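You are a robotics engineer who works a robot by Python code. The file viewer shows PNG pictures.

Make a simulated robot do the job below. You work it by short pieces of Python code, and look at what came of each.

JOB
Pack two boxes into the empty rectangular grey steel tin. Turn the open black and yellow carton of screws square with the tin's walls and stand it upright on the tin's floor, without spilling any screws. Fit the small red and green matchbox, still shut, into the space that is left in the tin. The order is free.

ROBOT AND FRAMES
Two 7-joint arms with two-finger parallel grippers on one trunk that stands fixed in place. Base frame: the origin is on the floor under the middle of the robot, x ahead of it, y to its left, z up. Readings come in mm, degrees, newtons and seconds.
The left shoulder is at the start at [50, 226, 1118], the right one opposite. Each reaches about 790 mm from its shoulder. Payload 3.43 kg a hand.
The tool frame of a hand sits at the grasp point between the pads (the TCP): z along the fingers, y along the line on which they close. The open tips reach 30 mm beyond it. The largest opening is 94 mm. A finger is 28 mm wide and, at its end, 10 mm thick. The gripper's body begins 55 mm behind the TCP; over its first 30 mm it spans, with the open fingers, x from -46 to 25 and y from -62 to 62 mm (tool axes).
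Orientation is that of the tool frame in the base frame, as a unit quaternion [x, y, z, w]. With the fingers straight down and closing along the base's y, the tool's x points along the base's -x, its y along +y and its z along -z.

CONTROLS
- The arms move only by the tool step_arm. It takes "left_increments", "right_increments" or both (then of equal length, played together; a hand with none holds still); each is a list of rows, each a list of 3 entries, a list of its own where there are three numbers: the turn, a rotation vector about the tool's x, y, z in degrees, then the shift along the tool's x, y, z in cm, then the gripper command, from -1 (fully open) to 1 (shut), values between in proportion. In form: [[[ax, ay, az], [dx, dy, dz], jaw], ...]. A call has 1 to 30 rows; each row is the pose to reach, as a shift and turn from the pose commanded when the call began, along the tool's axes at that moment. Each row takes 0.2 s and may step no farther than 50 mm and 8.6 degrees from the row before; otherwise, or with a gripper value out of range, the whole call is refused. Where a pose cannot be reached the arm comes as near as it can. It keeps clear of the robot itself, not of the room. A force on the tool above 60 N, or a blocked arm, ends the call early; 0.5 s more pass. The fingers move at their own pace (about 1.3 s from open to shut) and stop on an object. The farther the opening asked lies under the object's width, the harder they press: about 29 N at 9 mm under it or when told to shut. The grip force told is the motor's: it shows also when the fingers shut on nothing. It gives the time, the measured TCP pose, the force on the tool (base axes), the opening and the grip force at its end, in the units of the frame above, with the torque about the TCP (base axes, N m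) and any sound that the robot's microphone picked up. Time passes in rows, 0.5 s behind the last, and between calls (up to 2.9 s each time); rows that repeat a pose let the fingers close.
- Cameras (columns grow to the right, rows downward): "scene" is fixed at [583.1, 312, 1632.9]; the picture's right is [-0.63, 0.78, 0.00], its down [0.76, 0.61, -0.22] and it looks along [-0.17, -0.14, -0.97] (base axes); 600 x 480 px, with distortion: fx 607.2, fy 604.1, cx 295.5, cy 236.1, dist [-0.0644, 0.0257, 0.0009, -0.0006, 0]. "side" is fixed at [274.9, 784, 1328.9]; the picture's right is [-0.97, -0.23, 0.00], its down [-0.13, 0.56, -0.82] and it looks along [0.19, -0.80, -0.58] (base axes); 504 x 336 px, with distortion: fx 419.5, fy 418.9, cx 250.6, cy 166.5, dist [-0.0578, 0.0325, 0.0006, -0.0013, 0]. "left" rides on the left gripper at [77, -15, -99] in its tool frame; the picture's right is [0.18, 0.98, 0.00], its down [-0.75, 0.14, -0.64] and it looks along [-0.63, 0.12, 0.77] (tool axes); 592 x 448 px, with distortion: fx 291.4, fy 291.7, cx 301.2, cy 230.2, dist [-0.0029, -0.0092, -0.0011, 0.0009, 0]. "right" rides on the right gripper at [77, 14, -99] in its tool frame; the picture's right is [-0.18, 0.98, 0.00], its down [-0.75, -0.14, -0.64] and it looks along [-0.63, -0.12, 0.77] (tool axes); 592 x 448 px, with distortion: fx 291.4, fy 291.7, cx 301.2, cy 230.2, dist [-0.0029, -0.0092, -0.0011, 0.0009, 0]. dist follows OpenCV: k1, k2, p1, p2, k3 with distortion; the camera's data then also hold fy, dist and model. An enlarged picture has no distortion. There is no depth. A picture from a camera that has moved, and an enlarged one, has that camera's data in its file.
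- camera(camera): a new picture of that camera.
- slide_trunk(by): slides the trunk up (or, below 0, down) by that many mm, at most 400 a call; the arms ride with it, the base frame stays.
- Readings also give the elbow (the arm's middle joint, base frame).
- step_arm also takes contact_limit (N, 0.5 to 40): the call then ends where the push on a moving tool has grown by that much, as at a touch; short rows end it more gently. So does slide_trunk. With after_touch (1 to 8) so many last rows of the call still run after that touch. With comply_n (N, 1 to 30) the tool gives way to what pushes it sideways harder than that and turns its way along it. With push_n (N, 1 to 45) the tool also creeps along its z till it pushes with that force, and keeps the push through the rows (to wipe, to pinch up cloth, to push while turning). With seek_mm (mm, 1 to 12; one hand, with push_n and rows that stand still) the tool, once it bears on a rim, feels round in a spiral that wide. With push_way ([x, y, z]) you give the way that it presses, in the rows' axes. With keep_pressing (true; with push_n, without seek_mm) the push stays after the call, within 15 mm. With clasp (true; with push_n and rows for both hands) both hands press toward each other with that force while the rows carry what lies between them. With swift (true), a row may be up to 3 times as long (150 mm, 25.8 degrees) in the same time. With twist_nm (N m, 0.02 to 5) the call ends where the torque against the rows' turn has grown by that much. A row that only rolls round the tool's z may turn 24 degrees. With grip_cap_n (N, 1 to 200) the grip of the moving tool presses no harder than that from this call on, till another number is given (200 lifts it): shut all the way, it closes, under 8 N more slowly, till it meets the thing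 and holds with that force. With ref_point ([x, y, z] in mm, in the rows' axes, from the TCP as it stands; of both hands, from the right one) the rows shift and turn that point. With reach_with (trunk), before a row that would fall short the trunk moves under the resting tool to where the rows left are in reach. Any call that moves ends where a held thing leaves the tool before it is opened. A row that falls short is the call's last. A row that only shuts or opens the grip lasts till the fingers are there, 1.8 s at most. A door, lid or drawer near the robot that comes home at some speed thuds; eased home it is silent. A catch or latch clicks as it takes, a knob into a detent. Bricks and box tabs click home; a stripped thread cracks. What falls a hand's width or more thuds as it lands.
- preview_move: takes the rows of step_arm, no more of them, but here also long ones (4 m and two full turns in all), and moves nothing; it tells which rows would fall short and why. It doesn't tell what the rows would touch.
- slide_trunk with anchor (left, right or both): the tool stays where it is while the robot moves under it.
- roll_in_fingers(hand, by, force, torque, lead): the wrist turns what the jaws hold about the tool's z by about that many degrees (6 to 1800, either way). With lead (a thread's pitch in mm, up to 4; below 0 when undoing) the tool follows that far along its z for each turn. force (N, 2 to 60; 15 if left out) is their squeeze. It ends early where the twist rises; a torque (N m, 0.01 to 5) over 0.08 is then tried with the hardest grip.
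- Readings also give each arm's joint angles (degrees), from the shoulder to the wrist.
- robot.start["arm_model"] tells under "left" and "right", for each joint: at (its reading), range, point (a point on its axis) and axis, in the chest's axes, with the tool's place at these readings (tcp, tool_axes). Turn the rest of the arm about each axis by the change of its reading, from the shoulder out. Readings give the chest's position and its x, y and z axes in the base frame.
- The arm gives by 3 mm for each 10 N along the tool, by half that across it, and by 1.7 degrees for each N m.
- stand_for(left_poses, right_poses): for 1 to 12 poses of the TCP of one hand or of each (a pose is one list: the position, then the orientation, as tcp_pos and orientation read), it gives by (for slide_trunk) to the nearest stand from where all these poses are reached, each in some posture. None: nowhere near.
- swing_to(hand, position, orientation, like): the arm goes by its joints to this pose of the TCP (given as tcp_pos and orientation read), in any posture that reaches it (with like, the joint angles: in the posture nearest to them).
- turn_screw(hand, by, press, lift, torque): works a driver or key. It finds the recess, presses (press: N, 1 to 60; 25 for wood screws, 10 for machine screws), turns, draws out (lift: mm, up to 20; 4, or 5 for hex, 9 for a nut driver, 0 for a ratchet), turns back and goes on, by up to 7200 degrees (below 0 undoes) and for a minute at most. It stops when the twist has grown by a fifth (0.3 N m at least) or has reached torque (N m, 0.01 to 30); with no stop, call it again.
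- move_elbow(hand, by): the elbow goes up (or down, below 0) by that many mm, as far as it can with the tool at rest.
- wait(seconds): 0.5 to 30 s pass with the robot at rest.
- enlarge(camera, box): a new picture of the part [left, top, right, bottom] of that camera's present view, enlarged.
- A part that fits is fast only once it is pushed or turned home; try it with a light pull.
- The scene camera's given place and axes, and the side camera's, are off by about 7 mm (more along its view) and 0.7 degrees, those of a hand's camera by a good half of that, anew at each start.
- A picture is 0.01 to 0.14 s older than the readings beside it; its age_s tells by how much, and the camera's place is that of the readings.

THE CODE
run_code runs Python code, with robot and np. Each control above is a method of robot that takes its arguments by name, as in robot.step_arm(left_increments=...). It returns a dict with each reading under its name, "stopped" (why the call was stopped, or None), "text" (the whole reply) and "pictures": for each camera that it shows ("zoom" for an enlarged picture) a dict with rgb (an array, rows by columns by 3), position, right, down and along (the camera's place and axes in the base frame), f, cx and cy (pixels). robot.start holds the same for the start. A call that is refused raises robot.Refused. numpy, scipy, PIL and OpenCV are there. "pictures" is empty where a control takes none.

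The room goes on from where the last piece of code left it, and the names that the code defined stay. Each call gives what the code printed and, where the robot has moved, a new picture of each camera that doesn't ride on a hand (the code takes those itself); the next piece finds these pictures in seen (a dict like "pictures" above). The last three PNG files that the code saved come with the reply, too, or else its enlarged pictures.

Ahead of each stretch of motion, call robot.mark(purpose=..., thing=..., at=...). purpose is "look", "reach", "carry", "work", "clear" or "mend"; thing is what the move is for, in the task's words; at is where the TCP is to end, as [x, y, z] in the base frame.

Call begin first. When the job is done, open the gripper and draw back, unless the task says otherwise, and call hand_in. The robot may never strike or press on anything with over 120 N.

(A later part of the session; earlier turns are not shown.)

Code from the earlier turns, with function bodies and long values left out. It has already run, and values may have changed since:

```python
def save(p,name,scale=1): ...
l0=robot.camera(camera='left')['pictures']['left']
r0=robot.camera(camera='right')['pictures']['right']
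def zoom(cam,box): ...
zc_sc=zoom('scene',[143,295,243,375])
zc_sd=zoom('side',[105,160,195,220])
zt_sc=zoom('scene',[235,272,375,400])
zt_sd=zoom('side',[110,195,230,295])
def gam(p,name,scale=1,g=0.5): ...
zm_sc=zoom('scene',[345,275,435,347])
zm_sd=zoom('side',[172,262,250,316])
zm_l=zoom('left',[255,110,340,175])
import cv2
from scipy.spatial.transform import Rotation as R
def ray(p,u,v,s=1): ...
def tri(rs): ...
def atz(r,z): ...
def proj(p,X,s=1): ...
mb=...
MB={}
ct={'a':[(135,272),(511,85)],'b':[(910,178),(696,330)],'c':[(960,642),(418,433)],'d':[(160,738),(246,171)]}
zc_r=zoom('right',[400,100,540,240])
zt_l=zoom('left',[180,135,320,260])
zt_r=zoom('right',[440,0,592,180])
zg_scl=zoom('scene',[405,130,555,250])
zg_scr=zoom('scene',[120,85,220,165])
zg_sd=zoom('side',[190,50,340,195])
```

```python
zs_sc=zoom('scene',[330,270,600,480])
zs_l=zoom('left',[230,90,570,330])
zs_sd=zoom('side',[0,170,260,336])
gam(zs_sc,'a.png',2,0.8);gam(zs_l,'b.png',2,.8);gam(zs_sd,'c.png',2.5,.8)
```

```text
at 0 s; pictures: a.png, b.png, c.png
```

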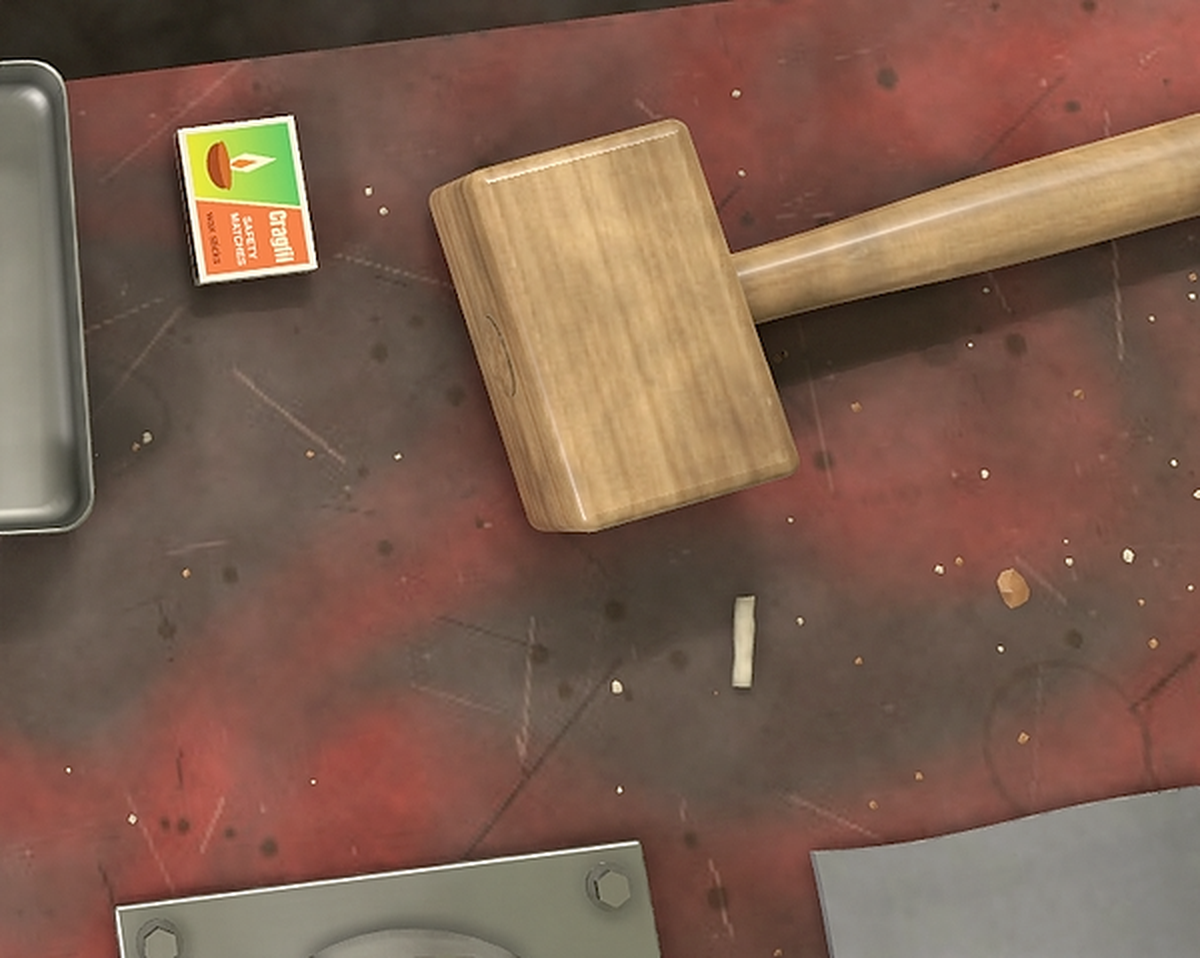

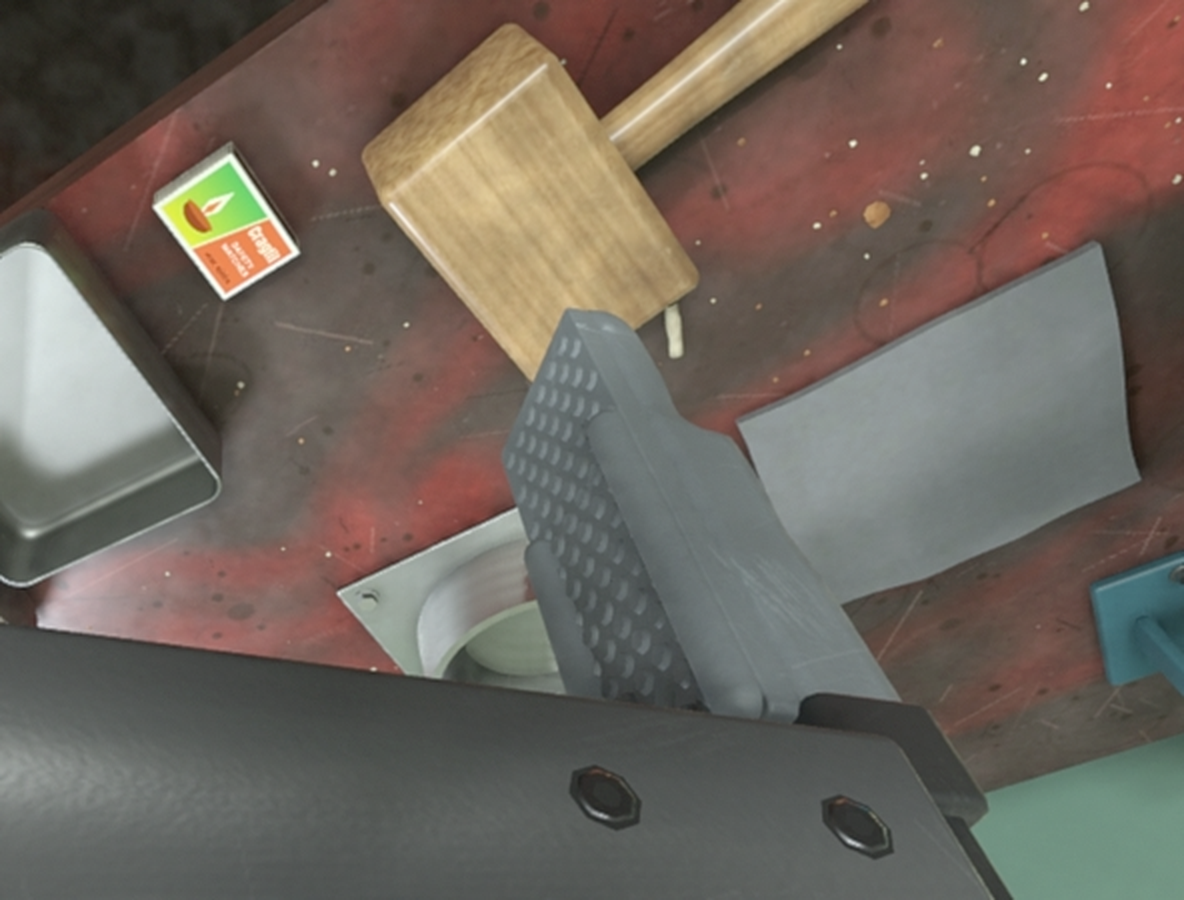

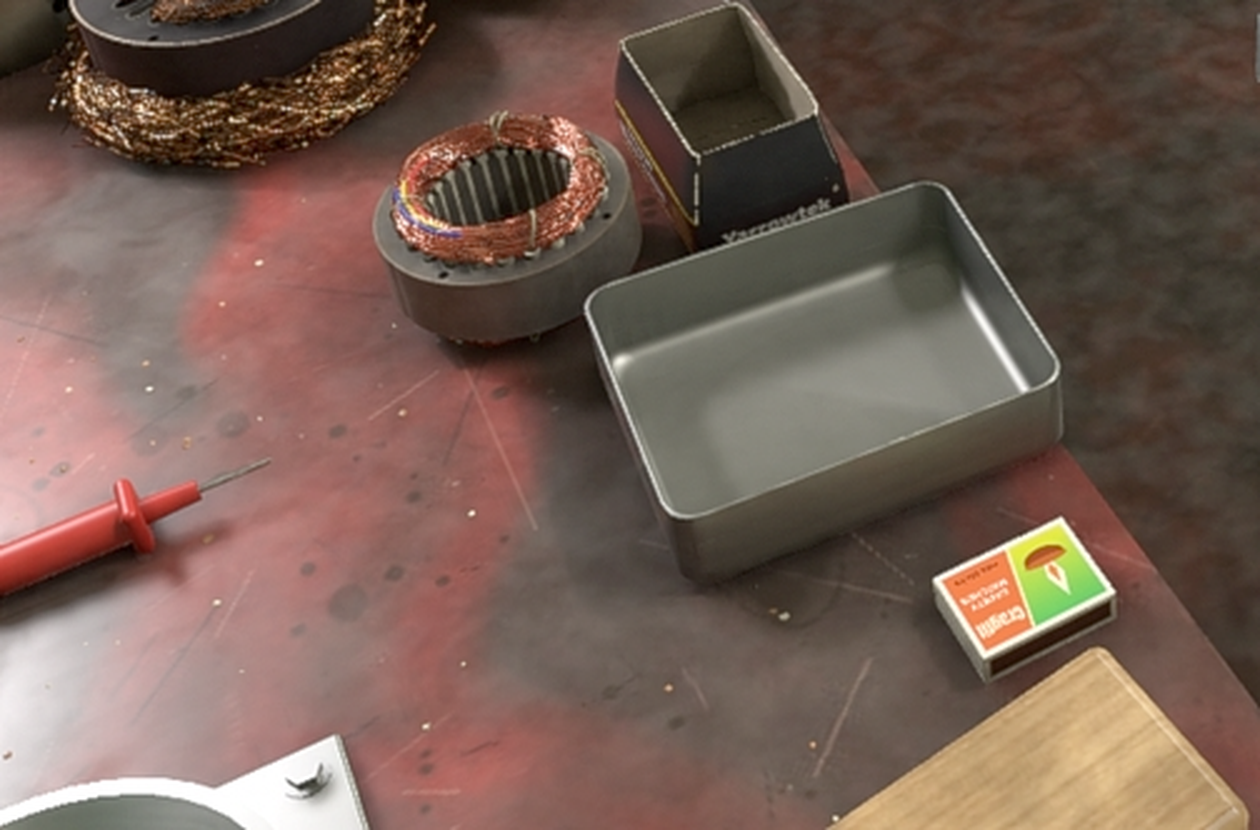

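```python
zs2_sc=zoom('scene',[150,320,370,480])
zs2_r=zoom('right',[470,140,592,260])
zs2_sd=zoom('side',[0,170,150,300])
gam(zs2_sc,'a.png',2,0.8);gam(zs2_r,'b.png',2,.8);gam(zs2_sd,'c.png',2.5,.8)
```

```text
at 0 s; pictures: a.png, b.png, c.png
```

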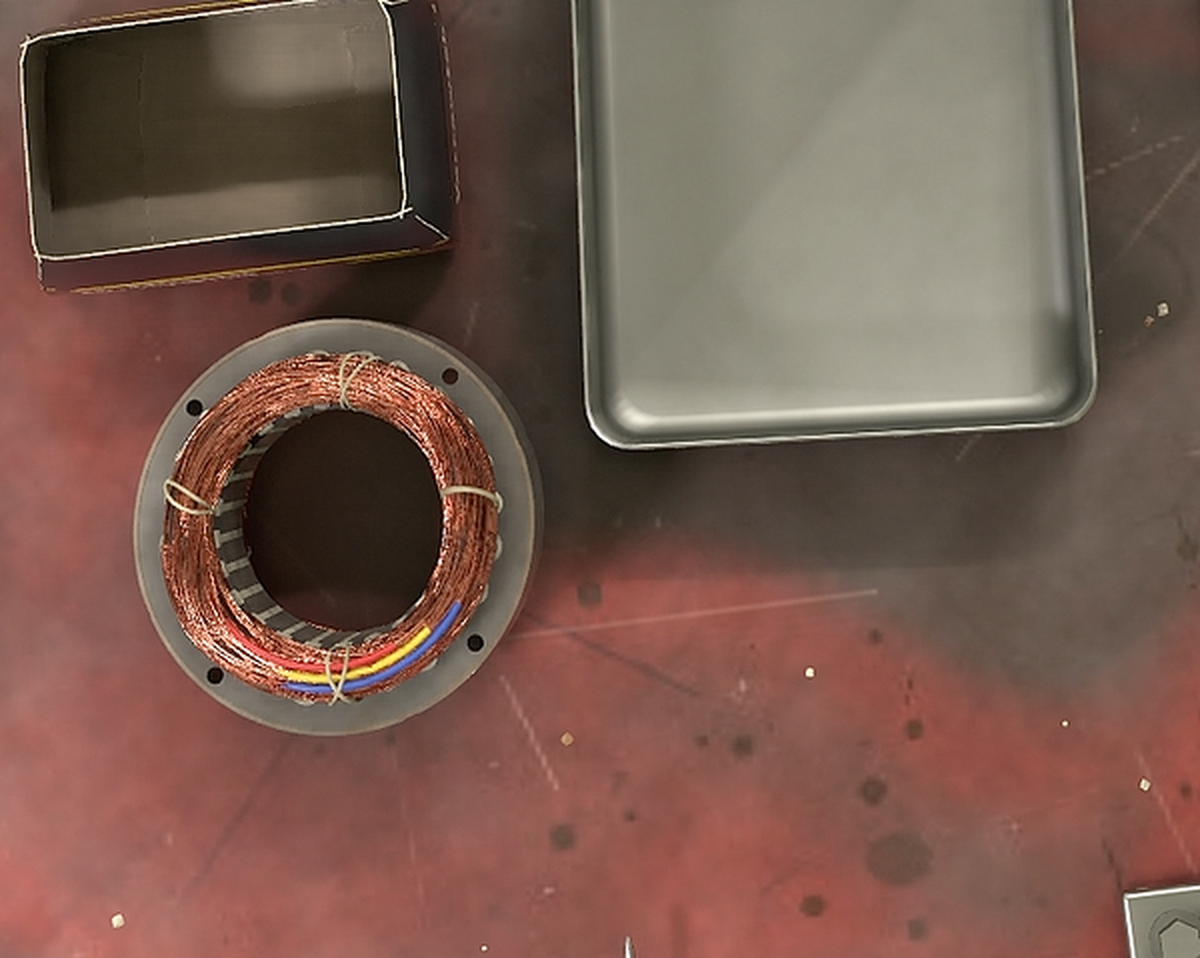

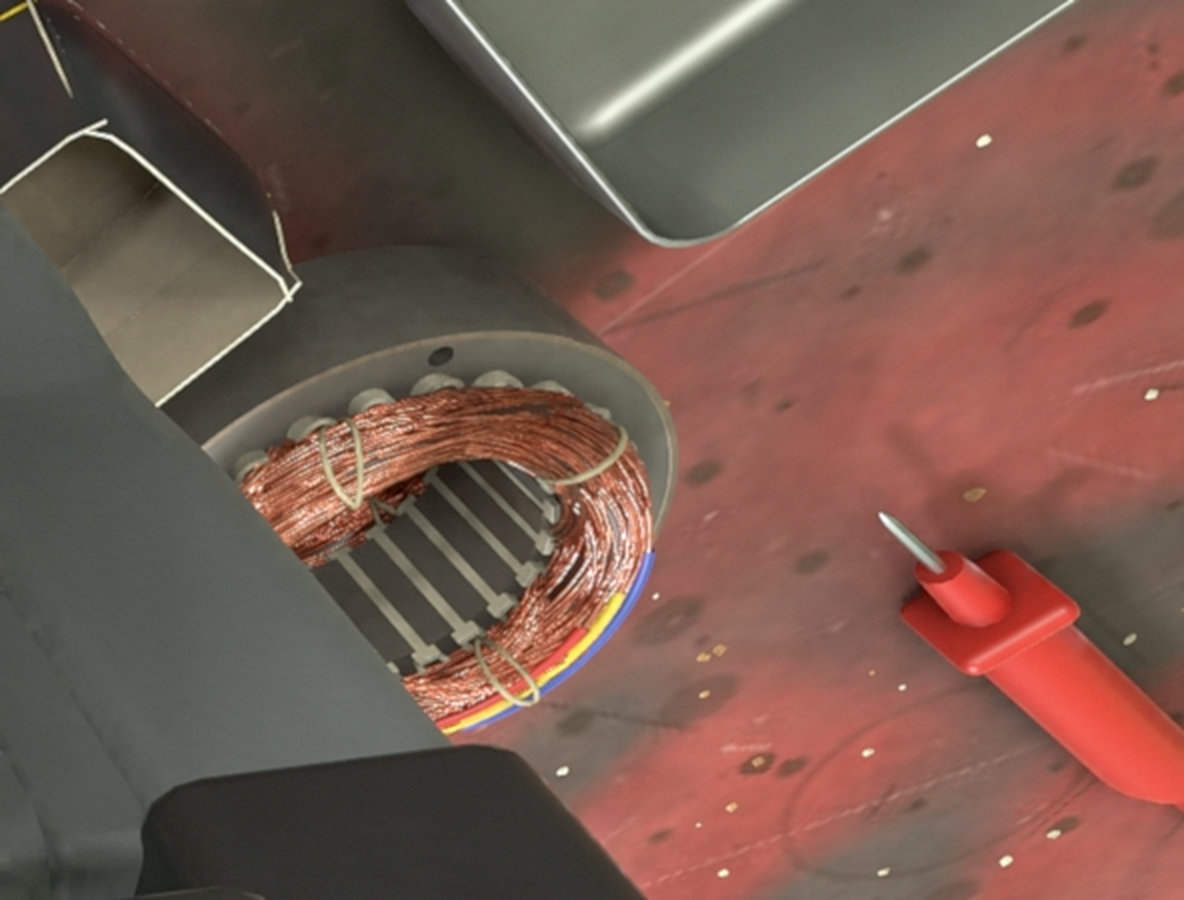

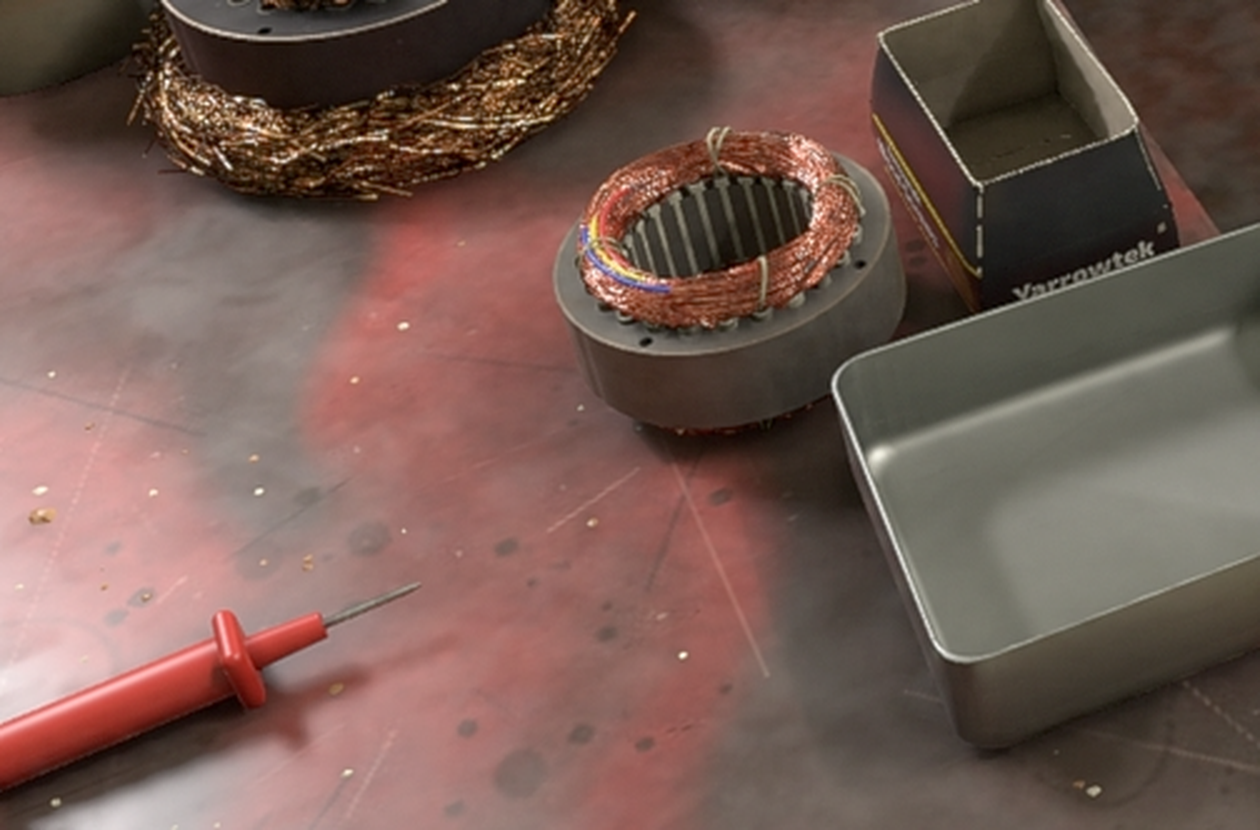

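```python
from scipy.optimize import least_squares
S0=robot.start
def pose(res,h): return np.array(res[h+'_tcp_pos'],float),R.from_quat(res[h+'_orientation'])
for p in (zc_sc,zt_sc,zm_sc,zg_scl,zg_scr,zs_sc,zs2_sc): p['cam']='scene';p['s']=2
for p in (zc_sd,zt_sd,zm_sd): p['cam']='side';p['s']=2
for p in (zg_sd,zs_sd,zs2_sd): p['cam']='side';p['s']=2.5
for p in (zm_l,zt_l,zs_l): p['cam']='left';p['s']=2
for p in (zc_r,zt_r,zs2_r): p['cam']='right';p['s']=2
l0['cam']='left';l0['s']=1.5;r0['cam']='right';r0['s']=1.5
for h,p in (('left',l0),('right',r0)):
    t,Rr=pose(S0,h);print(h,Rr.inv().apply(p['position']-t),np.round(Rr.inv().apply(p['along']),3).tolist())
OBS={
'T1':[(zs2_sc,810,672),(zs2_r,983,141),(zs2_sd,683,655),(zt_l,797,799)],
'T2':[(zs2_sc,1065,723),(zs_sd,463,664),(zt_l,1039,747)],
'T3':[(zs2_sc,1145,785),(zs_sd,426,726),(zt_l,1132,758)],
'T4':[(zs2_sc,1163,310),(zs2_sd,1094,791),(zt_l,950,404)],
'T5':[(zs_sc,186,573),(zs_sd,668,688),(zt_l,1076,521)],
'T6':[(zs_sc,310,454),(zs_sd,812,745),(zt_l,1173,329)],
'T7':[(zs_sc,398,456),(zs_sd,835,818),(zs_l,406,325)],
'T8':[(zm_sc,925,469),(zm_l,922,233)],
'T9':[(zm_sc,971,529),(zm_l,991,269)],
'T10':[(zs_sc,1128,555),(zs_l,975,151)],
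'T11':[(zs_sc,984,473),(zs_l,852,144)],
'T12':[(zs_sc,1023,738),(zs_l,883,302)],
'T13':[(zs_sc,800,621),(zs_l,713,301)],
'T14':[(zs2_sc,118,921),(zs2_sd,403,326)],
'T15':[(zs2_sc,484,947),(zs2_sd,403,530),(zs2_r,656,596)],
'T16':[(zs2_sd,347,773),(zs2_r,1151,394)],
'T17':[(zs2_sd,259,492),(zs2_r,562,771)],
'T18':[(zs2_sd,56,802),(zs2_r,1130,639)],
'probe':[(zs2_sc,628,937),(zs2_r,880,513),(zs2_sd,421,584)],
'h1':[(zs2_sc,450,376),(zs2_r,441,356),(zs2_sd,861,264),(zt_l,313,849)],
'h2':[(zs2_sc,475,643),(zs2_sd,645,342)],
'plate':[(zs2_sc,1124,894),(zs_l,338,593),(zs_sd,335,736)],
'ca':[(zc_sc,135,272),(zc_sd,511,85)],'cb':[(zc_sc,910,178),(zc_sd,696,330),(zc_r,555,368)],
'cc':[(zc_sc,960,642),(zc_sd,418,433),(zc_r,728,505),(zt_l,153,780)],'cd':[(zc_sc,160,738),(zc_sd,246,171)],
}
for k,v in mb.items(): OBS['m'+k]=[(p,*uv) for p,uv in zip((zm_sc,zm_sd,zm_l),v)]
PL0,PR0=pose(S0,'left'),pose(S0,'right')
# tool points: (pic,u,v,pose,kind,sx,sy,sigma_px)
TOBS=[]
for (u,v),(k,sy) in zip([(170,414),(308,431),(607,466),(716,478)],[('o',-1),('i',-1),('i',1),('o',1)]): TOBS.append((l0,u,v,PL0,k,1,sy))
for (u,v),(k,sy) in zip([(147,502),(256,491),(559,458),(700,443)],[('o',-1),('i',-1),('i',1),('o',1)]): TOBS.append((r0,u,v,PR0,k,1,sy))
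for (u,v),(k,sy) in zip([(312,300),(441,391),(760,617),(891,710)],[('o',-1),('i',-1),('i',1),('o',1)]): TOBS.append((zg_scl,u,v,PL0,k,-1,sy))
for (u,v),(k,sy) in zip([(873,175),(863,207),(838,301),(826,345)],[('o',-1),('i',-1),('i',1),('o',1)]): TOBS.append((zg_sd,u,v,PL0,k,1,sy))
TOBS+=[(zg_sd,631,459,PL0,'f',-1,1),(zg_sd,712,468,PL0,'f',1,1),(zg_scr,567,583,PR0,'f',-1,1),(zg_scr,681,455,PR0,'f',1,1),
 (zs_l,568,310,PL0,'t',1,1),(zc_r,100,256,PR0,'t',1,1),(zg_scl,143,440,PL0,'t',-1,-1),(zg_scl,740,868,PL0,'t',-1,1),(l0,297,199,PL0,'t',1,-1),(r0,294,262,PR0,'t',1,-1)]
CAMS=['scene','side','left','right']
def corr(p,E):
    e=E[p['cam']];A=np.array([p['right'],p['down'],p['along']]).T
    A2=A@R.from_rotvec(np.radians(e[3:])).as_matrix()
    q=dict(p);q['position']=p['position']+A@e[:3];q['right'],q['down'],q['along']=A2.T
    return q
def runBA(verbose=True):
    names=list(OBS)
    X0=np.array([tri([ray(p,u,v,p['s']) for p,u,v in OBS[n]])[0] for n in names])
    g0=np.array([25,25,45,-62, 8,70,-45, 13,47,30, 740.])
    def unpack(x):
        return {c:x[6*i:6*i+6] for i,c in enumerate(CAMS)},x[24:35],x[35:].reshape(-1,3)
    def res(x,show=False):
        E,g,X=unpack(x);r=[];cache={}
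        def cp(p):
            if id(p) not in cache: cache[id(p)]=corr(p,E)
            return cache[id(p)]
        for c in CAMS:
            k=1 if c in('scene','side') else .55
            r+=list(E[c]/(k*np.array([4,4,6,.4,.4,.4])))
        for n,P in zip(names,X):
            for p,u,v in OBS[n]:
                q=cp(p);dist=np.linalg.norm(P-q['position']);mmpx=dist/(p['f']*p['s'])
                e=(proj(q,P,p['s'])-[u,v]);sg=np.hypot(1.2,0.2/mmpx)*(2.5 if n[0]=='c' else 1)
                r+=list(e/sg)
                if show and np.abs(e/sg).max()>2: print(n,p['cam'],e,e*mmpx)
            if n[0]=='T': r.append((P[2]-g[10]-0.7)/0.4)
        for p,u,v,(t,Rr),k,sx,sy in TOBS:
            L={'i':[g[0],g[1],g[3]],'o':[g[0],g[2],g[3]],'f':g[4:7],'t':g[7:10]}[k]*np.array([sx,sy,1])
            P=t+Rr.apply(L);q=cp(p);mmpx=np.linalg.norm(P-q['position'])/(p['f']*p['s'])
            e=proj(q,P,p['s'])-[u,v];sg=np.hypot(1.5,(0.7 if k=='t' else 0.4)/mmpx);r+=list(e/sg)
            if show and np.abs(e/sg).max()>1.5: print(k,p['cam'],e,e*mmpx)
        r+=list((g[7:10]-[13.5,47,30])/[1.5,.8,.7])
        return np.array(r)
    sol=least_squares(res,np.r_[np.zeros(24),g0,X0.ravel()],loss='soft_l1',f_scale=2,x_scale='jac')
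    E,g,X=unpack(sol.x);res(sol.x,True)
    C=np.linalg.inv(sol.jac.T@sol.jac);sd=np.sqrt(np.diag(C));_,gs,Xs=unpack(sd)
    print('cost',sol.cost,len(sol.fun)-len(sol.x))
    for c in CAMS: print(c,np.round(E[c],2).tolist())
    print(g,gs)
    if verbose:
        for n,P,s in zip(names,X,Xs): print(n,P,s)
    return E,g,dict(zip(names,X))
E,g,PT=runBA()
```

```text
left [ 78.9 -16.  -97.2] [-0.631, 0.121, 0.767]
right [ 78.   13.  -99.3] [-0.633, -0.119, 0.765]
cost 22.981599787869424 132
scene [7.29, -1.07, -1.15, 0.08, -0.19, 0.92]
side [3.59, -0.25, 3.21, -0.15, 0.67, 0.19]
left [3.51, 6.01, 2.04, -0.05, 0.19, -0.03]
right [4.64, 0.19, 4.61, -0.04, -0.29, 0.17]
[ 23.9  21.6  39.3 -61.5   7.4  64.8 -47.3  14.2  47.3  30.1 749.7] [0.3 0.2 0.2 1.3 0.2 1.1 1.6 0.6 0.4 0.7 1.8]
T1 [642.  364.7 750.3] [1.  0.7 1.8]
T2 [611.6 424.1 750.3] [1.  0.8 1.8]
T3 [610.9 449.  750.4] [1.  0.8 1.8]
T4 [512.8 382.  750.4] [0.7 0.7 1.8]
T5 [539.5 417.6 750.3] [0.8 0.7 1.8]
T6 [484.2 427.2 750.4] [0.7 0.7 1.8]
T7 [467.  450.3 750.4] [0.7 0.8 1.8]
T8 [402.3 392.4 750.5] [0.6 0.7 1.8]
T9 [404.6 400.3 750.5] [0.6 0.7 1.8]
T10 [346.8 654.9 750.4] [0.8 1.3 1.8]
T11 [353.6 604.2 750.4] [0.8 1.1 1.8]
T12 [415.7 658.5 750.3] [0.8 1.3 1.8]
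T13 [429.4 582.6 750.4] [0.8 1.1 1.8]
T14 [797.8 263.6 750.4] [1.4 0.9 1.8]
T15 [745.3 340.9 750.4] [1.2 0.8 1.8]
T16 [708.3 420.8 750.4] [1.2 0.8 1.8]
T17 [796.4 336.8 750.3] [1.4 0.9 1.8]
T18 [777.  446.  750.6] [1.5 0.9 1.8]
probe [718.7 367.2 762.8] [1.2 0.8 1.8]
h1 [638.6 248.1 794.6] [0.9 0.7 1.6]
h2 [684.2 293.6 794.8] [1.  0.8 1.8]
plate [635.4 460.4 753.4] [1.  0.8 1.8]
ca [640.8 112.7 804. ] [1.1 1.2 2.2]
cb [577.2 176.4 803.9] [0.8 0.7 1.7]
cc [614.2 214.3 803. ] [0.9 0.7 1.7]
cd [679.  149.4 803.3] [1.1 1.1 2.1]
mA [427.2 329.7 764.2] [0.6 0.6 1.7]
mB [400.  357.  764.3] [0.6 0.6 1.7]
mC [435.6 392.6 764.4] [0.6 0.6 1.7]
mD [463.  365.3 764.1] [0.6 0.6 1.7]
at 0 s; pictures: none, as the robot has not moved
```

```python
def cray(p,u,v): return ray(corr(p,E),u,v,p['s'])
def cproj(p,X): return proj(corr(p,E),X,p['s'])
# rim sides: N near robot (-u), F far (+u), L towards matchbox (+v), Rr towards carton (-v)
RIM=[(zt_sc,'N',[(300,91),(560,77),(820,64)]),(zt_sc,'F',[(330,896),(600,881),(870,867)]),(zt_sc,'R',[(222,190),(233,500),(244,820)]),(zt_sc,'L',[(899,140),(921,450),(943,780)]),
(zt_sd,'R',[(220,200),(420,135),(600,76)]),(zt_sd,'N',[(680,95),(810,297)]),(zt_sd,'L',[(350,513),(570,432),(780,354)]),(zt_sd,'F',[(180,265),(272,497)]),
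(zt_l,'N',[(250,255),(470,122)]),(zt_l,'L',[(565,153),(890,583)]),(zt_l,'F',[(540,809),(870,655)]),(zt_l,'R',[(170,529),(440,798)]),
(zt_r,'N',[(600,447),(1060,37)]),(zt_r,'R',[(570,562),(800,838)]),(zt_r,'F',[(890,842),(1170,653)])]
def fitrim(RIM,x0):
    def res(x):
        c=x[:2];a=np.radians(x[2]);u=np.array([np.cos(a),np.sin(a)]);v=np.array([-u[1],u[0]]);r=[]
        for p,sd,pts in RIM:
            for uv in pts:
                P=atz(cray(p,*uv),x[5])[:2]-c
                r.append({'N':-P@u-x[3]/2,'F':P@u-x[3]/2,'L':P@v-x[4]/2,'R':-P@v-x[4]/2}[sd])
        return np.array(r)
    s=least_squares(res,x0);print(np.round(s.x,2).tolist(),s.fun);return s.x
TIN=fitrim(RIM,[540,300,42,150,125,795])
print('carton')
print('bottom b',atz(cray(zc_r,461,202),750),atz(cray(zc_sc,1030,158),750))
print('bottom c',atz(cray(zc_sc,1085,720),750))
print('bottom a',atz(cray(zc_r,77,572),750))
print('hinge c',tri([cray(zc_sc,1060,703),cray(zc_sd,419,594),cray(zt_l,235,701)]))
print('hinge d',tri([cray(zc_sc,170,812),cray(zc_sd,232,307)]))
print('hinge b',tri([cray(zc_sc,1000,153),cray(zc_r,503,257)]),tri([cray(zc_sc,1000,153),cray(zc_sd,755,465)]))
print('hinge a',atz(cray(zc_r,103,630),775))
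for uv in [(240,815),(600,773),(1000,722),(250,227),(560,188),(900,152)]: print(uv,atz(cray(zc_sc,*uv),775))
print('stator',[atz(cray(zs2_sc,*uv),794.6) for uv in [(335,319),(135,530),(335,736),(533,520),(190,385)]])
print('edge',[atz(cray(zc_sc,*uv),750) for uv in [(0,133),(1199,18)]])
```

```text
[533.91, 286.28, 40.88, 147.93, 127.8, 789.36] [-0.   0.1  0.1  0.2 -0.  -0.  -0.1 -0.2 -0.2  0.6  0.7  0.5  0.  -0.
  0.1 -0.2 -0.4 -1.  -0.4  0.   0.  -0.  -0.6 -0.2 -0.3 -0.1  0.9  0.1
 -0.3 -0.   0.5  0.7  0.5  0.2 -0.3 -0.9]
carton
bottom b [568.3 179.  750. ] [566.  177.3 750. ]
bottom c [614.5 225.8 750. ]
bottom a [642. 104. 750.]
hinge c (array([613.7, 224.8, 773.9]), array([0.1, 0.5, 0.6]))
hinge d (array([688.9, 148.9, 768.1]), array([0., 0.]))
hinge b (array([568.5, 177.7, 775. ]), array([0.5, 0.5])) (array([568.2, 178. , 774.7]), array([0.1, 0.1]))
hinge a [641.2 103.9 775. ]
(240, 815) [683.2 157.  775. ]
(600, 773) [653.4 187.3 775. ]
(1000, 722) [619.8 220.7 775. ]
(250, 227) [630.3 112.8 775. ]
(560, 188) [603.8 139.1 775. ]
(900, 152) [575.4 168.5 775. ]
stator [array([645.6, 216.8, 794.6]), array([715.3, 210.4, 794.6]), array([722. , 280.4, 794.6]), array([652.8, 286.5, 794.6]), array([680.3, 198.5, 794.6])]
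edge [array([642.1,  74.9, 750. ]), array([539.7, 182.8, 750. ])]
at 0 s; pictures: none, as the robot has not moved
```

```python
def onplane_tool(p,u,v,P,x):
    o,d=cray(p,u,v);t,Rr=P;o=Rr.inv().apply(o-t);d=Rr.inv().apply(d);return o+d*(x-o[0])/d[0]
for uv in [(568,310),(610,312),(635,332),(660,375),(680,415),(735,437),(790,540),(840,610),(895,700)]: print(uv,onplane_tool(zs_l,*uv,PL0,13.5))
for uv in [(100,256),(200,235),(250,258),(310,340),(357,407),(467,413),(560,545),(660,655),(850,875)]: print(uv,onplane_tool(zc_r,*uv,PR0,13.5))
for uv in [(740,868),(800,906),(868,868),(905,885),(960,850),(1025,810),(1050,812)]: print(uv,onplane_tool(zg_scl,*uv,PL0,-13.5))
# inside floor corner of the carton
o,d=cray(zc_sd,556,272)
for z in (750,755,760,770): print(z,atz((o,d),z))
def down(yaw): return R.from_euler('z',yaw,degrees=True)*R.from_quat([0,1,0,0])
def P7(p,yaw): return list(map(float,p))+down(yaw).as_quat().tolist()
for h in ('left','right'):
    for nm,ps in (('carton',[P7([635,156,790],45),P7([635,156,880],45),P7([555,290,790],41)]),('match',[P7([431,361,783],45),P7([500,258,783],41),P7([500,258,880],41)])):
        r=robot.stand_for(**{h+'_poses':ps});print(h,nm,r['text'])
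```

```text
(568, 310) [13.5 48.  31.6]
(610, 312) [13.5 55.1 33.4]
(635, 332) [13.5 57.4 28.3]
(660, 375) [13.5 57.3 16.6]
(680, 415) [13.5 56.6  6.9]
(735, 437) [13.5 62.9  3.7]
(790, 540) [ 13.5  61.4 -16.3]
(840, 610) [ 13.5  62.  -27. ]
(895, 700) [ 13.5  61.7 -38.8]
(100, 256) [13.5 47.7 31.8]
(200, 235) [13.5 54.7 32.3]
(250, 258) [13.5 56.7 27.5]
(310, 340) [13.5 56.7 14.7]
(357, 407) [13.5 56.5  5.7]
(467, 413) [13.5 61.8  3.1]
(560, 545) [ 13.5  61.1 -11.3]
(660, 655) [ 13.5  61.5 -21.5]
(850, 875) [ 13.5  61.9 -37.6]
(740, 868) [-13.5  47.8  31.3]
(800, 906) [-13.5  56.5  29.9]
(868, 868) [-13.5  57.1   5.9]
(905, 885) [-13.5  61.5   3.4]
(960, 850) [-13.5  61.3 -15.6]
(1025, 810) [-13.5  61.2 -36.2]
(1050, 812) [-13.5  63.  -39.9]
750 [643.3 103.  750. ]
755 [640.1 108.9 755. ]
760 [636.9 114.8 760. ]
770 [630.5 126.5 770. ]
left carton by: None
left match by: 0.0
right carton by: None
right match by: None
at 0 s; pictures: scene, side
```

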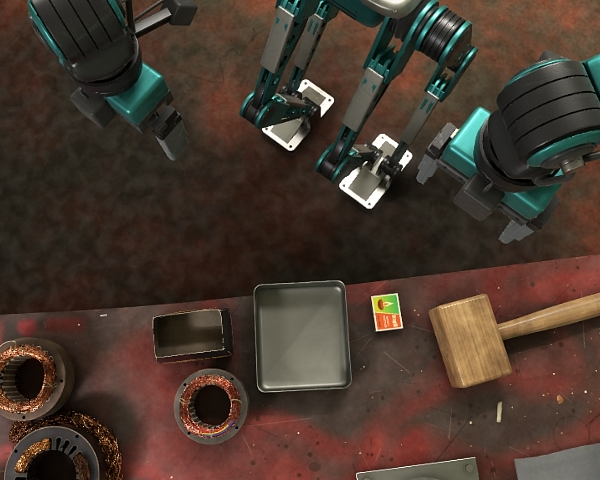

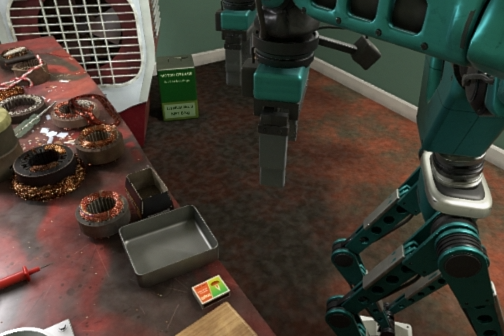

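```python
def ori(yaw,lean=0): return down(yaw)*R.from_euler('y',-lean,degrees=True)   # lean>0: fingers point toward tool -x
print(ori(-45,10).as_matrix().round(2).tolist())
def P7(p,Rr): return list(map(float,p))+Rr.as_quat().tolist()
for lean in (0,4,8,12,16,20):
    out=[]
    for ps in ([[628,163.5,790]],[[636,155,790]],[[636,155,790],[630,162,860],[555,295,860],[555,295,790]]):
        out.append(robot.stand_for(left_poses=[P7(p,ori(-45,lean)) for p in ps])['text'])
    print(lean,out)
```

```text
[[-0.7, 0.71, 0.12], [0.7, 0.71, -0.12], [-0.17, -0.0, -0.98]]
0 ['by: None', 'by: None', 'by: None']
4 ['by: None', 'by: None', 'by: None']
8 ['by: -100.0', 'by: None', 'by: None']
12 ['by: -100.0', 'by: -100.0', 'by: -100.0']
16 ['by: -100.0', 'by: -100.0', 'by: -100.0']
20 ['by: -100.0', 'by: -100.0', 'by: -100.0']
at 0 s; pictures: scene, side
```

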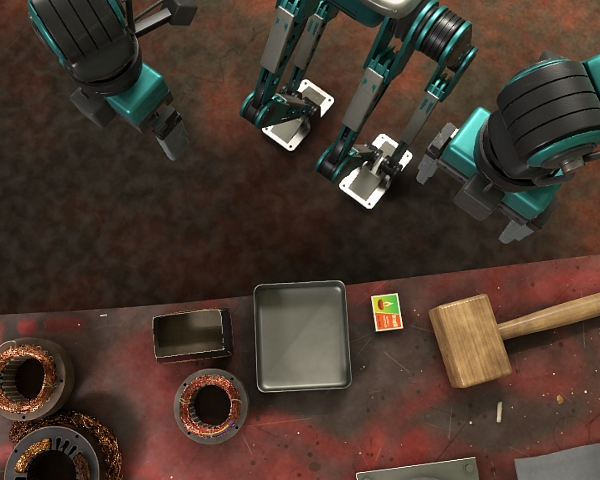

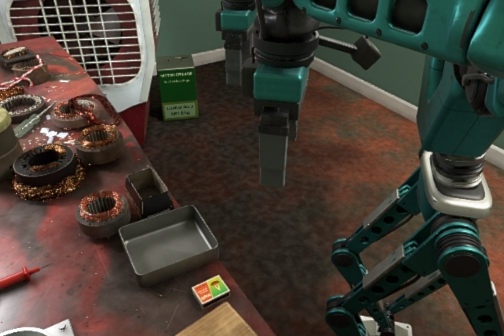

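```python
from scipy.spatial.transform import Slerp
from scipy.interpolate import splprep,splev
def jaw(mm): return float(np.clip(1-2*mm/94.,-1,1))
CMD=[np.array([330.3,345.6,1060.2]),down(0)]
def rows_for(poses,base=None):
    t0,R0=base or CMD
    return [[np.degrees((R0.inv()*Rr).as_rotvec()).tolist(),(R0.inv().apply(np.array(p)-t0)/10).tolist(),float(j)] for p,Rr,j in poses]
def ease(n,ramp=0.3):
    t=np.linspace(0,1,1001);v=np.minimum(1,np.minimum(t,1-t)/ramp+0.08);s=np.cumsum(v);s=(s-s[0])/(s[-1]-s[0])
    return np.interp(np.arange(1,n+1)/n,t,s)
def curve(pts,rad=30):
    pts=[np.array(p,float) for p in pts];out=[pts[0]]
    for i in range(1,len(pts)-1):
        a,b,c=pts[i-1:i+2];la,lc=np.linalg.norm(a-b),np.linalg.norm(c-b)
        r=rad[i-1] if hasattr(rad,'__len__') else rad
        p0=b+(a-b)/la*min(r,la*(1 if i==1 else .5));p1=b+(c-b)/lc*min(r,lc*(1 if i==len(pts)-2 else .5))
        out+=[(1-t)**2*p0+2*t*(1-t)*b+t*t*p1 for t in np.linspace(0,1,20)]
    out.append(pts[-1]);out=np.array(out);s=np.r_[0,np.cumsum(np.linalg.norm(np.diff(out,axis=0),axis=1)+1e-9)]
    return (lambda f: np.array([np.interp(f*s[-1],s,out[:,k]) for k in range(3)])),s[-1]
def path(pts,R0,R1,j0,j1,n,rad=30,turn=(0,1),jw=(0,1)):
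    c,L=curve(pts,rad);sl=Slerp([0,1],R.concatenate([R0,R1]));out=[]
    for f in ease(n):
        ft=np.clip((f-turn[0])/(turn[1]-turn[0]),0,1);fj=np.clip((f-jw[0])/(jw[1]-jw[0]),0,1)
        out.append((c(f),sl(ft),j0+(j1-j0)*fj))
    return out
def show(r,h='left'):
    print('stopped',r['stopped'],'t',r['time']);
    for k in ('tcp_pos','orientation','force','moment','opening','grasp_force','joint angles','elbow'): print(' ',k,r[h+'_'+k])
    print('  chest',r['chest position'],[ (k,r[k]) for k in r if 'sound' in k or 'mean' in k])
def go(poses,**kw):
    r=robot.step_arm(left_increments=rows_for(poses),**kw);show(r)
    if r['stopped'] is None: CMD[0],CMD[1]=np.array(poses[-1][0],float),poses[-1][1]
    else: CMD[0],CMD[1]=pose(r,'left');print(r['text'])
    t,Rr=pose(r,'left');print('  err',t-CMD[0],np.round(np.degrees((Rr*CMD[1].inv()).as_rotvec()),2).tolist())
    return r
cu=np.array([1,1,0])/2**.5;cv=np.array([-1,1,0])/2**.5;Z=np.array([0,0,1.])
CC=np.array([627.8,164.0,0])
a=np.radians(TIN[2]);tu=np.array([np.cos(a),np.sin(a),0]);tv=np.array([-tu[1],tu[0],0]);TC=np.array([TIN[0],TIN[1],0])
for dz in (110,130):
  for lean in (10,12,14):
    G=CC-16*cv-1*cu+790*Z; Pl=TC+17*tu-16*tv+791*Z
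    o=dz*Z
    ps=[(G+o+65*Z,ori(-45,lean),0),(G+o,ori(-45,lean),0),(G+o+65*Z,ori(-45,lean),0),(Pl+o+65*Z,ori(-49.1,lean),0),(Pl+o,ori(-49.1,lean),0)]
    print(dz,lean,robot.preview_move(left_increments=rows_for(ps))['text'])
```

```text
110 10 left hand would fall short: row 1, 2, 3, 4 (row 1: joint 1, 2 at its end (1 is at the shoulder); short by 95.0 mm and 12.0 degrees; another posture of the arm reaches the last pose; with reach_with the robot looks for a place from which the rows are in reach)
110 12 left hand would fall short: row 1, 2, 3, 4 (row 1: joint 1, 2 at its end (1 is at the shoulder); short by 90.0 mm and 11.0 degrees; another posture of the arm reaches the last pose; with reach_with the robot looks for a place from which the rows are in reach)
110 14 left hand would fall short: row 1, 2, 3, 4 (row 1: joint 1, 2 at its end (1 is at the shoulder); short by 84.0 mm and 10.0 degrees; another posture of the arm reaches the last pose; with reach_with the robot looks for a place from which the rows are in reach)
130 10 left hand would fall short: row 1, 2, 3, 4 (row 1: joint 1, 2 at its end (1 is at the shoulder); short by 93.0 mm and 12.0 degrees; another posture of the arm reaches the last pose; with reach_with the robot looks for a place from which the rows are in reach)
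130 12 left hand would fall short: row 1, 2, 3, 4 (row 1: joint 1, 2 at its end (1 is at the shoulder); short by 87.0 mm and 11.0 degrees; another posture of the arm reaches the last pose; with reach_with the robot looks for a place from which the rows are in reach)
130 14 left hand would fall short: row 1, 2, 3, 4 (row 1: joint 1, 2 at its end (1 is at the shoulder); short by 81.0 mm and 10.0 degrees; another posture of the arm reaches the last pose; with reach_with the robot looks for a place from which the rows are in reach)
at 0 s; pictures: scene, side
```

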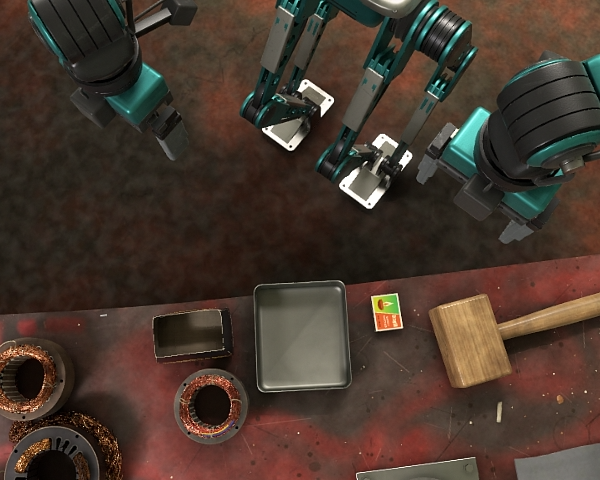

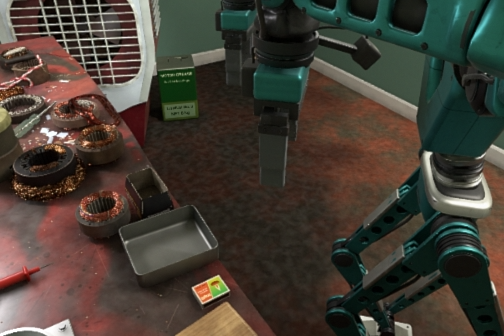

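```python
AM=S0['arm_model']['left'];q0=np.array(AM['at']);RNG=np.array(AM['range'])
APT=np.array(AM['point']);AAX=np.array(AM['axis']);AAX/=np.linalg.norm(AAX,axis=1)[:,None]
def fk(q,chest=(0,0,1117.4)):
    Rm=np.eye(3);t=np.zeros(3);pts=[]
    for i in range(7):
        pts.append(Rm@APT[i]+t+chest)
        Ri=R.from_rotvec(AAX[i]*np.radians(q[i]-q0[i])).as_matrix()
        t=t+Rm@(APT[i]-Ri@APT[i]);Rm=Rm@Ri
    return Rm@np.array(AM['tcp'])+t+chest,R.from_matrix(Rm@np.array(AM['tool_axes']).T),np.array(pts)
def ik(p,Rr,qs,chest,j3=None):
    def res(q):
        t,Rq,_=fk(q,chest);return np.r_[t-p,200*(Rq*Rr.inv()).as_rotvec(),0.003*(q-qs),0 if j3 is None else (q[2]-j3)]
    s=least_squares(res,np.clip(qs,RNG[:,0]+1,RNG[:,1]-1),bounds=RNG.T);return s.x,np.linalg.norm(s.fun[:6])
G=CC-16*cv-1*cu+790*Z; Pl=TC+17*tu-16*tv+791*Z
MC=np.mean([PT['m'+k] for k in 'ABCD'],axis=0);print(MC)
ch=np.array([0,0,1117.4-110])
for j3 in (-90,-70,-50):
    q=np.array([90,10,j3,50,90,-90,0.])
    print('j3',j3)
    for nm,p,Rr in (('pre',G+75*Z,ori(-45,12)),('G',G,ori(-45,12)),('Pl',Pl,ori(-49,12)),('M',[*MC[:2],783],ori(-45)),('M2',[*MC[:2],783],ori(45)),('Mp',TC-45*tu+784*Z,ori(41))):
        q,e=ik(np.array(p),Rr,q,ch,j3);print(nm,q,round(e,1),fk(q,ch)[2][3])
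        if nm=='pre':
            for f in np.linspace(0,1,7):
                t,Rq,pts=fk(q0+(q-q0)*f,ch);print('     ',t,np.round(Rq.apply([0,0,1]),2).tolist(),pts[3])
```

```text
[431.5 361.1 764.2]
j3 -90
pre [ 94.4  18.5 -90.   47.1  95.5 -82.4 -16.4] 0.0 [ 343.5  303.  1030.2]
      [330.1 345.4 950.2] [0.0, 0.0, -1.0] [  81.3  503.  1128.8]
      [364.  403.6 923.9] [0.12, -0.26, -0.96] [  62.5  527.  1048.5]
      [409.5 413.1 867.6] [0.16, -0.47, -0.87] [ 90.8 525.  970.8]
      [470.8 364.7 815. ] [0.12, -0.59, -0.8] [156.6 497.6 921.7]
      [533.4 281.2 791.7] [0.04, -0.59, -0.81] [237.6 447.7 917.1]
      [587.5 201.3 805.4] [0.01, -0.44, -0.9] [307.2 380.7 957.9]
      [638.4 152.  865. ] [0.15, -0.15, -0.98] [ 343.5  303.  1030.2]
G [ 86.8  18.7 -90.   47.6  91.9 -75.7 -16.6] 0.0 [343.7 304.1 990.9]
Pl [ 86.4  48.7 -90.   77.8  92.4 -75.5 -20.5] 0.0 [265.2 440.5 993.7]
M [ 84.9  69.6 -90.  102.3  87.2 -85.7 -12.2] 0.0 [174.4 503.2 996.2]
M2 [ 84.9  69.6 -90.  102.3  87.2 -85.7  77.8] 0.0 [174.3 503.2 996.2]
Mp [ 85.8  47.9 -90.   89.7  87.2 -86.8  82.8] 0.0 [267.8 437.7 991.2]
j3 -70
pre [ 86.7  17.2 -70.   47.1  78.  -90.1 -16.9] 0.0 [345.6 297.4 997.1]
      [330.1 345.4 950.2] [0.0, 0.0, -1.0] [  81.3  503.  1128.8]
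      [367.6 411.2 931.9] [0.14, -0.21, -0.97] [  63.3  527.  1048.2]
      [412.5 434.1 880.2] [0.21, -0.39, -0.9] [ 89.6 525.  969.2]
      [474.2 398.8 826.4] [0.19, -0.5, -0.84] [152.  497.3 915.6]
      [540.6 319.1 800.3] [0.12, -0.52, -0.85] [231.4 446.6 902.9]
      [596.3 227.2 812.5] [0.07, -0.4, -0.91] [303.1 377.9 933.7]
      [638.4 152.  865. ] [0.15, -0.15, -0.98] [345.6 297.4 997.1]
G [ 79.   17.4 -70.   47.6  74.6 -83.4 -17.6] 0.0 [341.3 298.5 957.5]
Pl [ 74.   47.2 -70.   77.8  81.9 -84.2 -20.9] 0.0 [263.5 435.7 953.1]
M [ 68.7  68.5 -70.  102.3  82.5 -91.7 -12.7] 0.0 [172.4 501.4 967. ]
M2 [ 68.7  68.5 -70.  102.3  82.5 -91.7  77.3] 0.0 [172.4 501.4 967. ]
Mp [ 72.   46.3 -70.   89.7  77.5 -96.5  81.5] 0.0 [264.7 432.1 944.8]
j3 -50
pre [ 79.7  13.3 -50.   47.1  59.8 -97.5 -19.8] 0.0 [346.6 280.7 966.8]
      [330.1 345.4 950.2] [0.0, 0.0, -1.0] [  81.3  503.  1128.8]
      [371.7 418.5 939.9] [0.18, -0.17, -0.97] [  64.3  527.3 1045.7]
      [416.1 453.7 892.6] [0.26, -0.3, -0.91] [ 89.9 524.2 963.6]
      [477.5 429.9 837.3] [0.26, -0.41, -0.88] [150.9 494.  905.3]
      [546.4 353.3 806.9] [0.19, -0.45, -0.88] [229.3 439.7 886.2]
      [603.7 250.7 816.6] [0.12, -0.36, -0.92] [301.7 366.3 909.8]
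      [638.4 152.  865. ] [0.15, -0.15, -0.98] [346.6 280.7 966.8]
G [ 72.   13.5 -50.   47.6  56.7 -90.7 -20.9] 0.0 [338.2 281.6 927. ]
Pl [ 62.5  42.5 -50.   77.8  70.3 -93.6 -23.2] 0.0 [263.8 419.6 910.8]
M [ 53.3  65.  -50.  102.3  76.8 -98.8 -14. ] 0.0 [171.8 494.4 932.8]
M2 [ 53.3  65.  -50.  102.3  76.8 -98.7  76. ] 0.0 [171.7 494.5 932.8]
Mp [  59.2   40.9  -50.    89.7   66.  -107.    78. ] 0.0 [262.4 412.8 895.7]
at 0 s; pictures: none, as the robot has not moved
```

```python
RG=ori(-45,12)
robot.mark(purpose='reach',thing='open black and yellow carton of screws',at=G.round(1).tolist())
r=robot.swing_to(hand='left',position=(G+200*Z).tolist(),orientation=RG.as_quat().tolist(),like=[92,18,-82,47,88,-87,-17])
show(r);print(G+200*Z,RG.as_quat().round(3).tolist())
if r['stopped'] is None and np.linalg.norm(np.array(r['left_tcp_pos'])-(G+200*Z))<10:
    print(r['trunk travel left (down, up)'])
    r=robot.slide_trunk(by=-115);show(r);print(r['text'])
l1=robot.camera(camera='left')['pictures']['left'];l1['cam']='left';l1['s']=2;gam(l1,'a.png',2,.8)
```

```text
stopped None t 3.7
  tcp_pos [638.5, 152.5, 989.6]
  orientation [0.382, 0.918, -0.04, 0.095]
  force [-0.3, -0.6, -0.1]
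  moment [-0.05, 0.01, -0.01]
  opening 94.0
  grasp_force 0.0
  joint angles [91.4, 17.4, -78.4, 45.8, 86.1, -88.3, -17.1]
  elbow [345.0, 297.9, 1129.0]
  chest [-0.0, -0.2, 1117.9] []
[638.4 152.  990. ] [0.381, 0.919, -0.04, 0.097]
[-145.0, 121.0]
stopped None t 5.8
  tcp_pos [637.3, 152.6, 875.2]
  orientation [0.38, 0.919, -0.041, 0.095]
  force [-0.9, 0.0, -0.2]
  moment [0.01, 0.02, 0.01]
  opening 94.0
  grasp_force 0.0
  joint angles [91.2, 17.6, -78.1, 46.0, 86.0, -88.2, -17.0]
  elbow [343.4, 300.0, 1018.9]
  chest [-0.4, 0.5, 1004.5] []
time: 5.8
left_tcp_pos: [637.3, 152.6, 875.2]
left_orientation: [0.38, 0.919, -0.041, 0.095]
left_force: [-0.9, 0.0, -0.2]
left_moment: [0.01, 0.02, 0.01]
left_opening: 94.0
left_grasp_force: 0.0
left_joint angles: [91.2, 17.6, -78.1, 46.0, 86.0, -88.2, -17.0]
left_elbow: [343.4, 300.0, 1018.9]
right_tcp_pos: [466.0, 1.0, 908.3]
right_orientation: [0.0, 1.0, 0.001, 0.0]
right_force: [0.2, 0.2, -0.4]
right_moment: [0.0, -0.01, -0.03]
right_opening: 94.1
right_grasp_force: 0.2
right_joint angles: [95.9, 10.9, -80.9, 80.3, -85.9, 101.0, -109.8]
right_elbow: [350.3, -265.1, 1038.9]
trunk travel left (down, up): [-30.0, 236.0]
chest position: [-0.4, 0.5, 1004.5]
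chest axes: [[1.0, 0.0, 0.0002], [0.0, 1.0, 0.0], [-0.0002, 0.0, 1.0]]
at 6 s; pictures: scene, side, a.png
```

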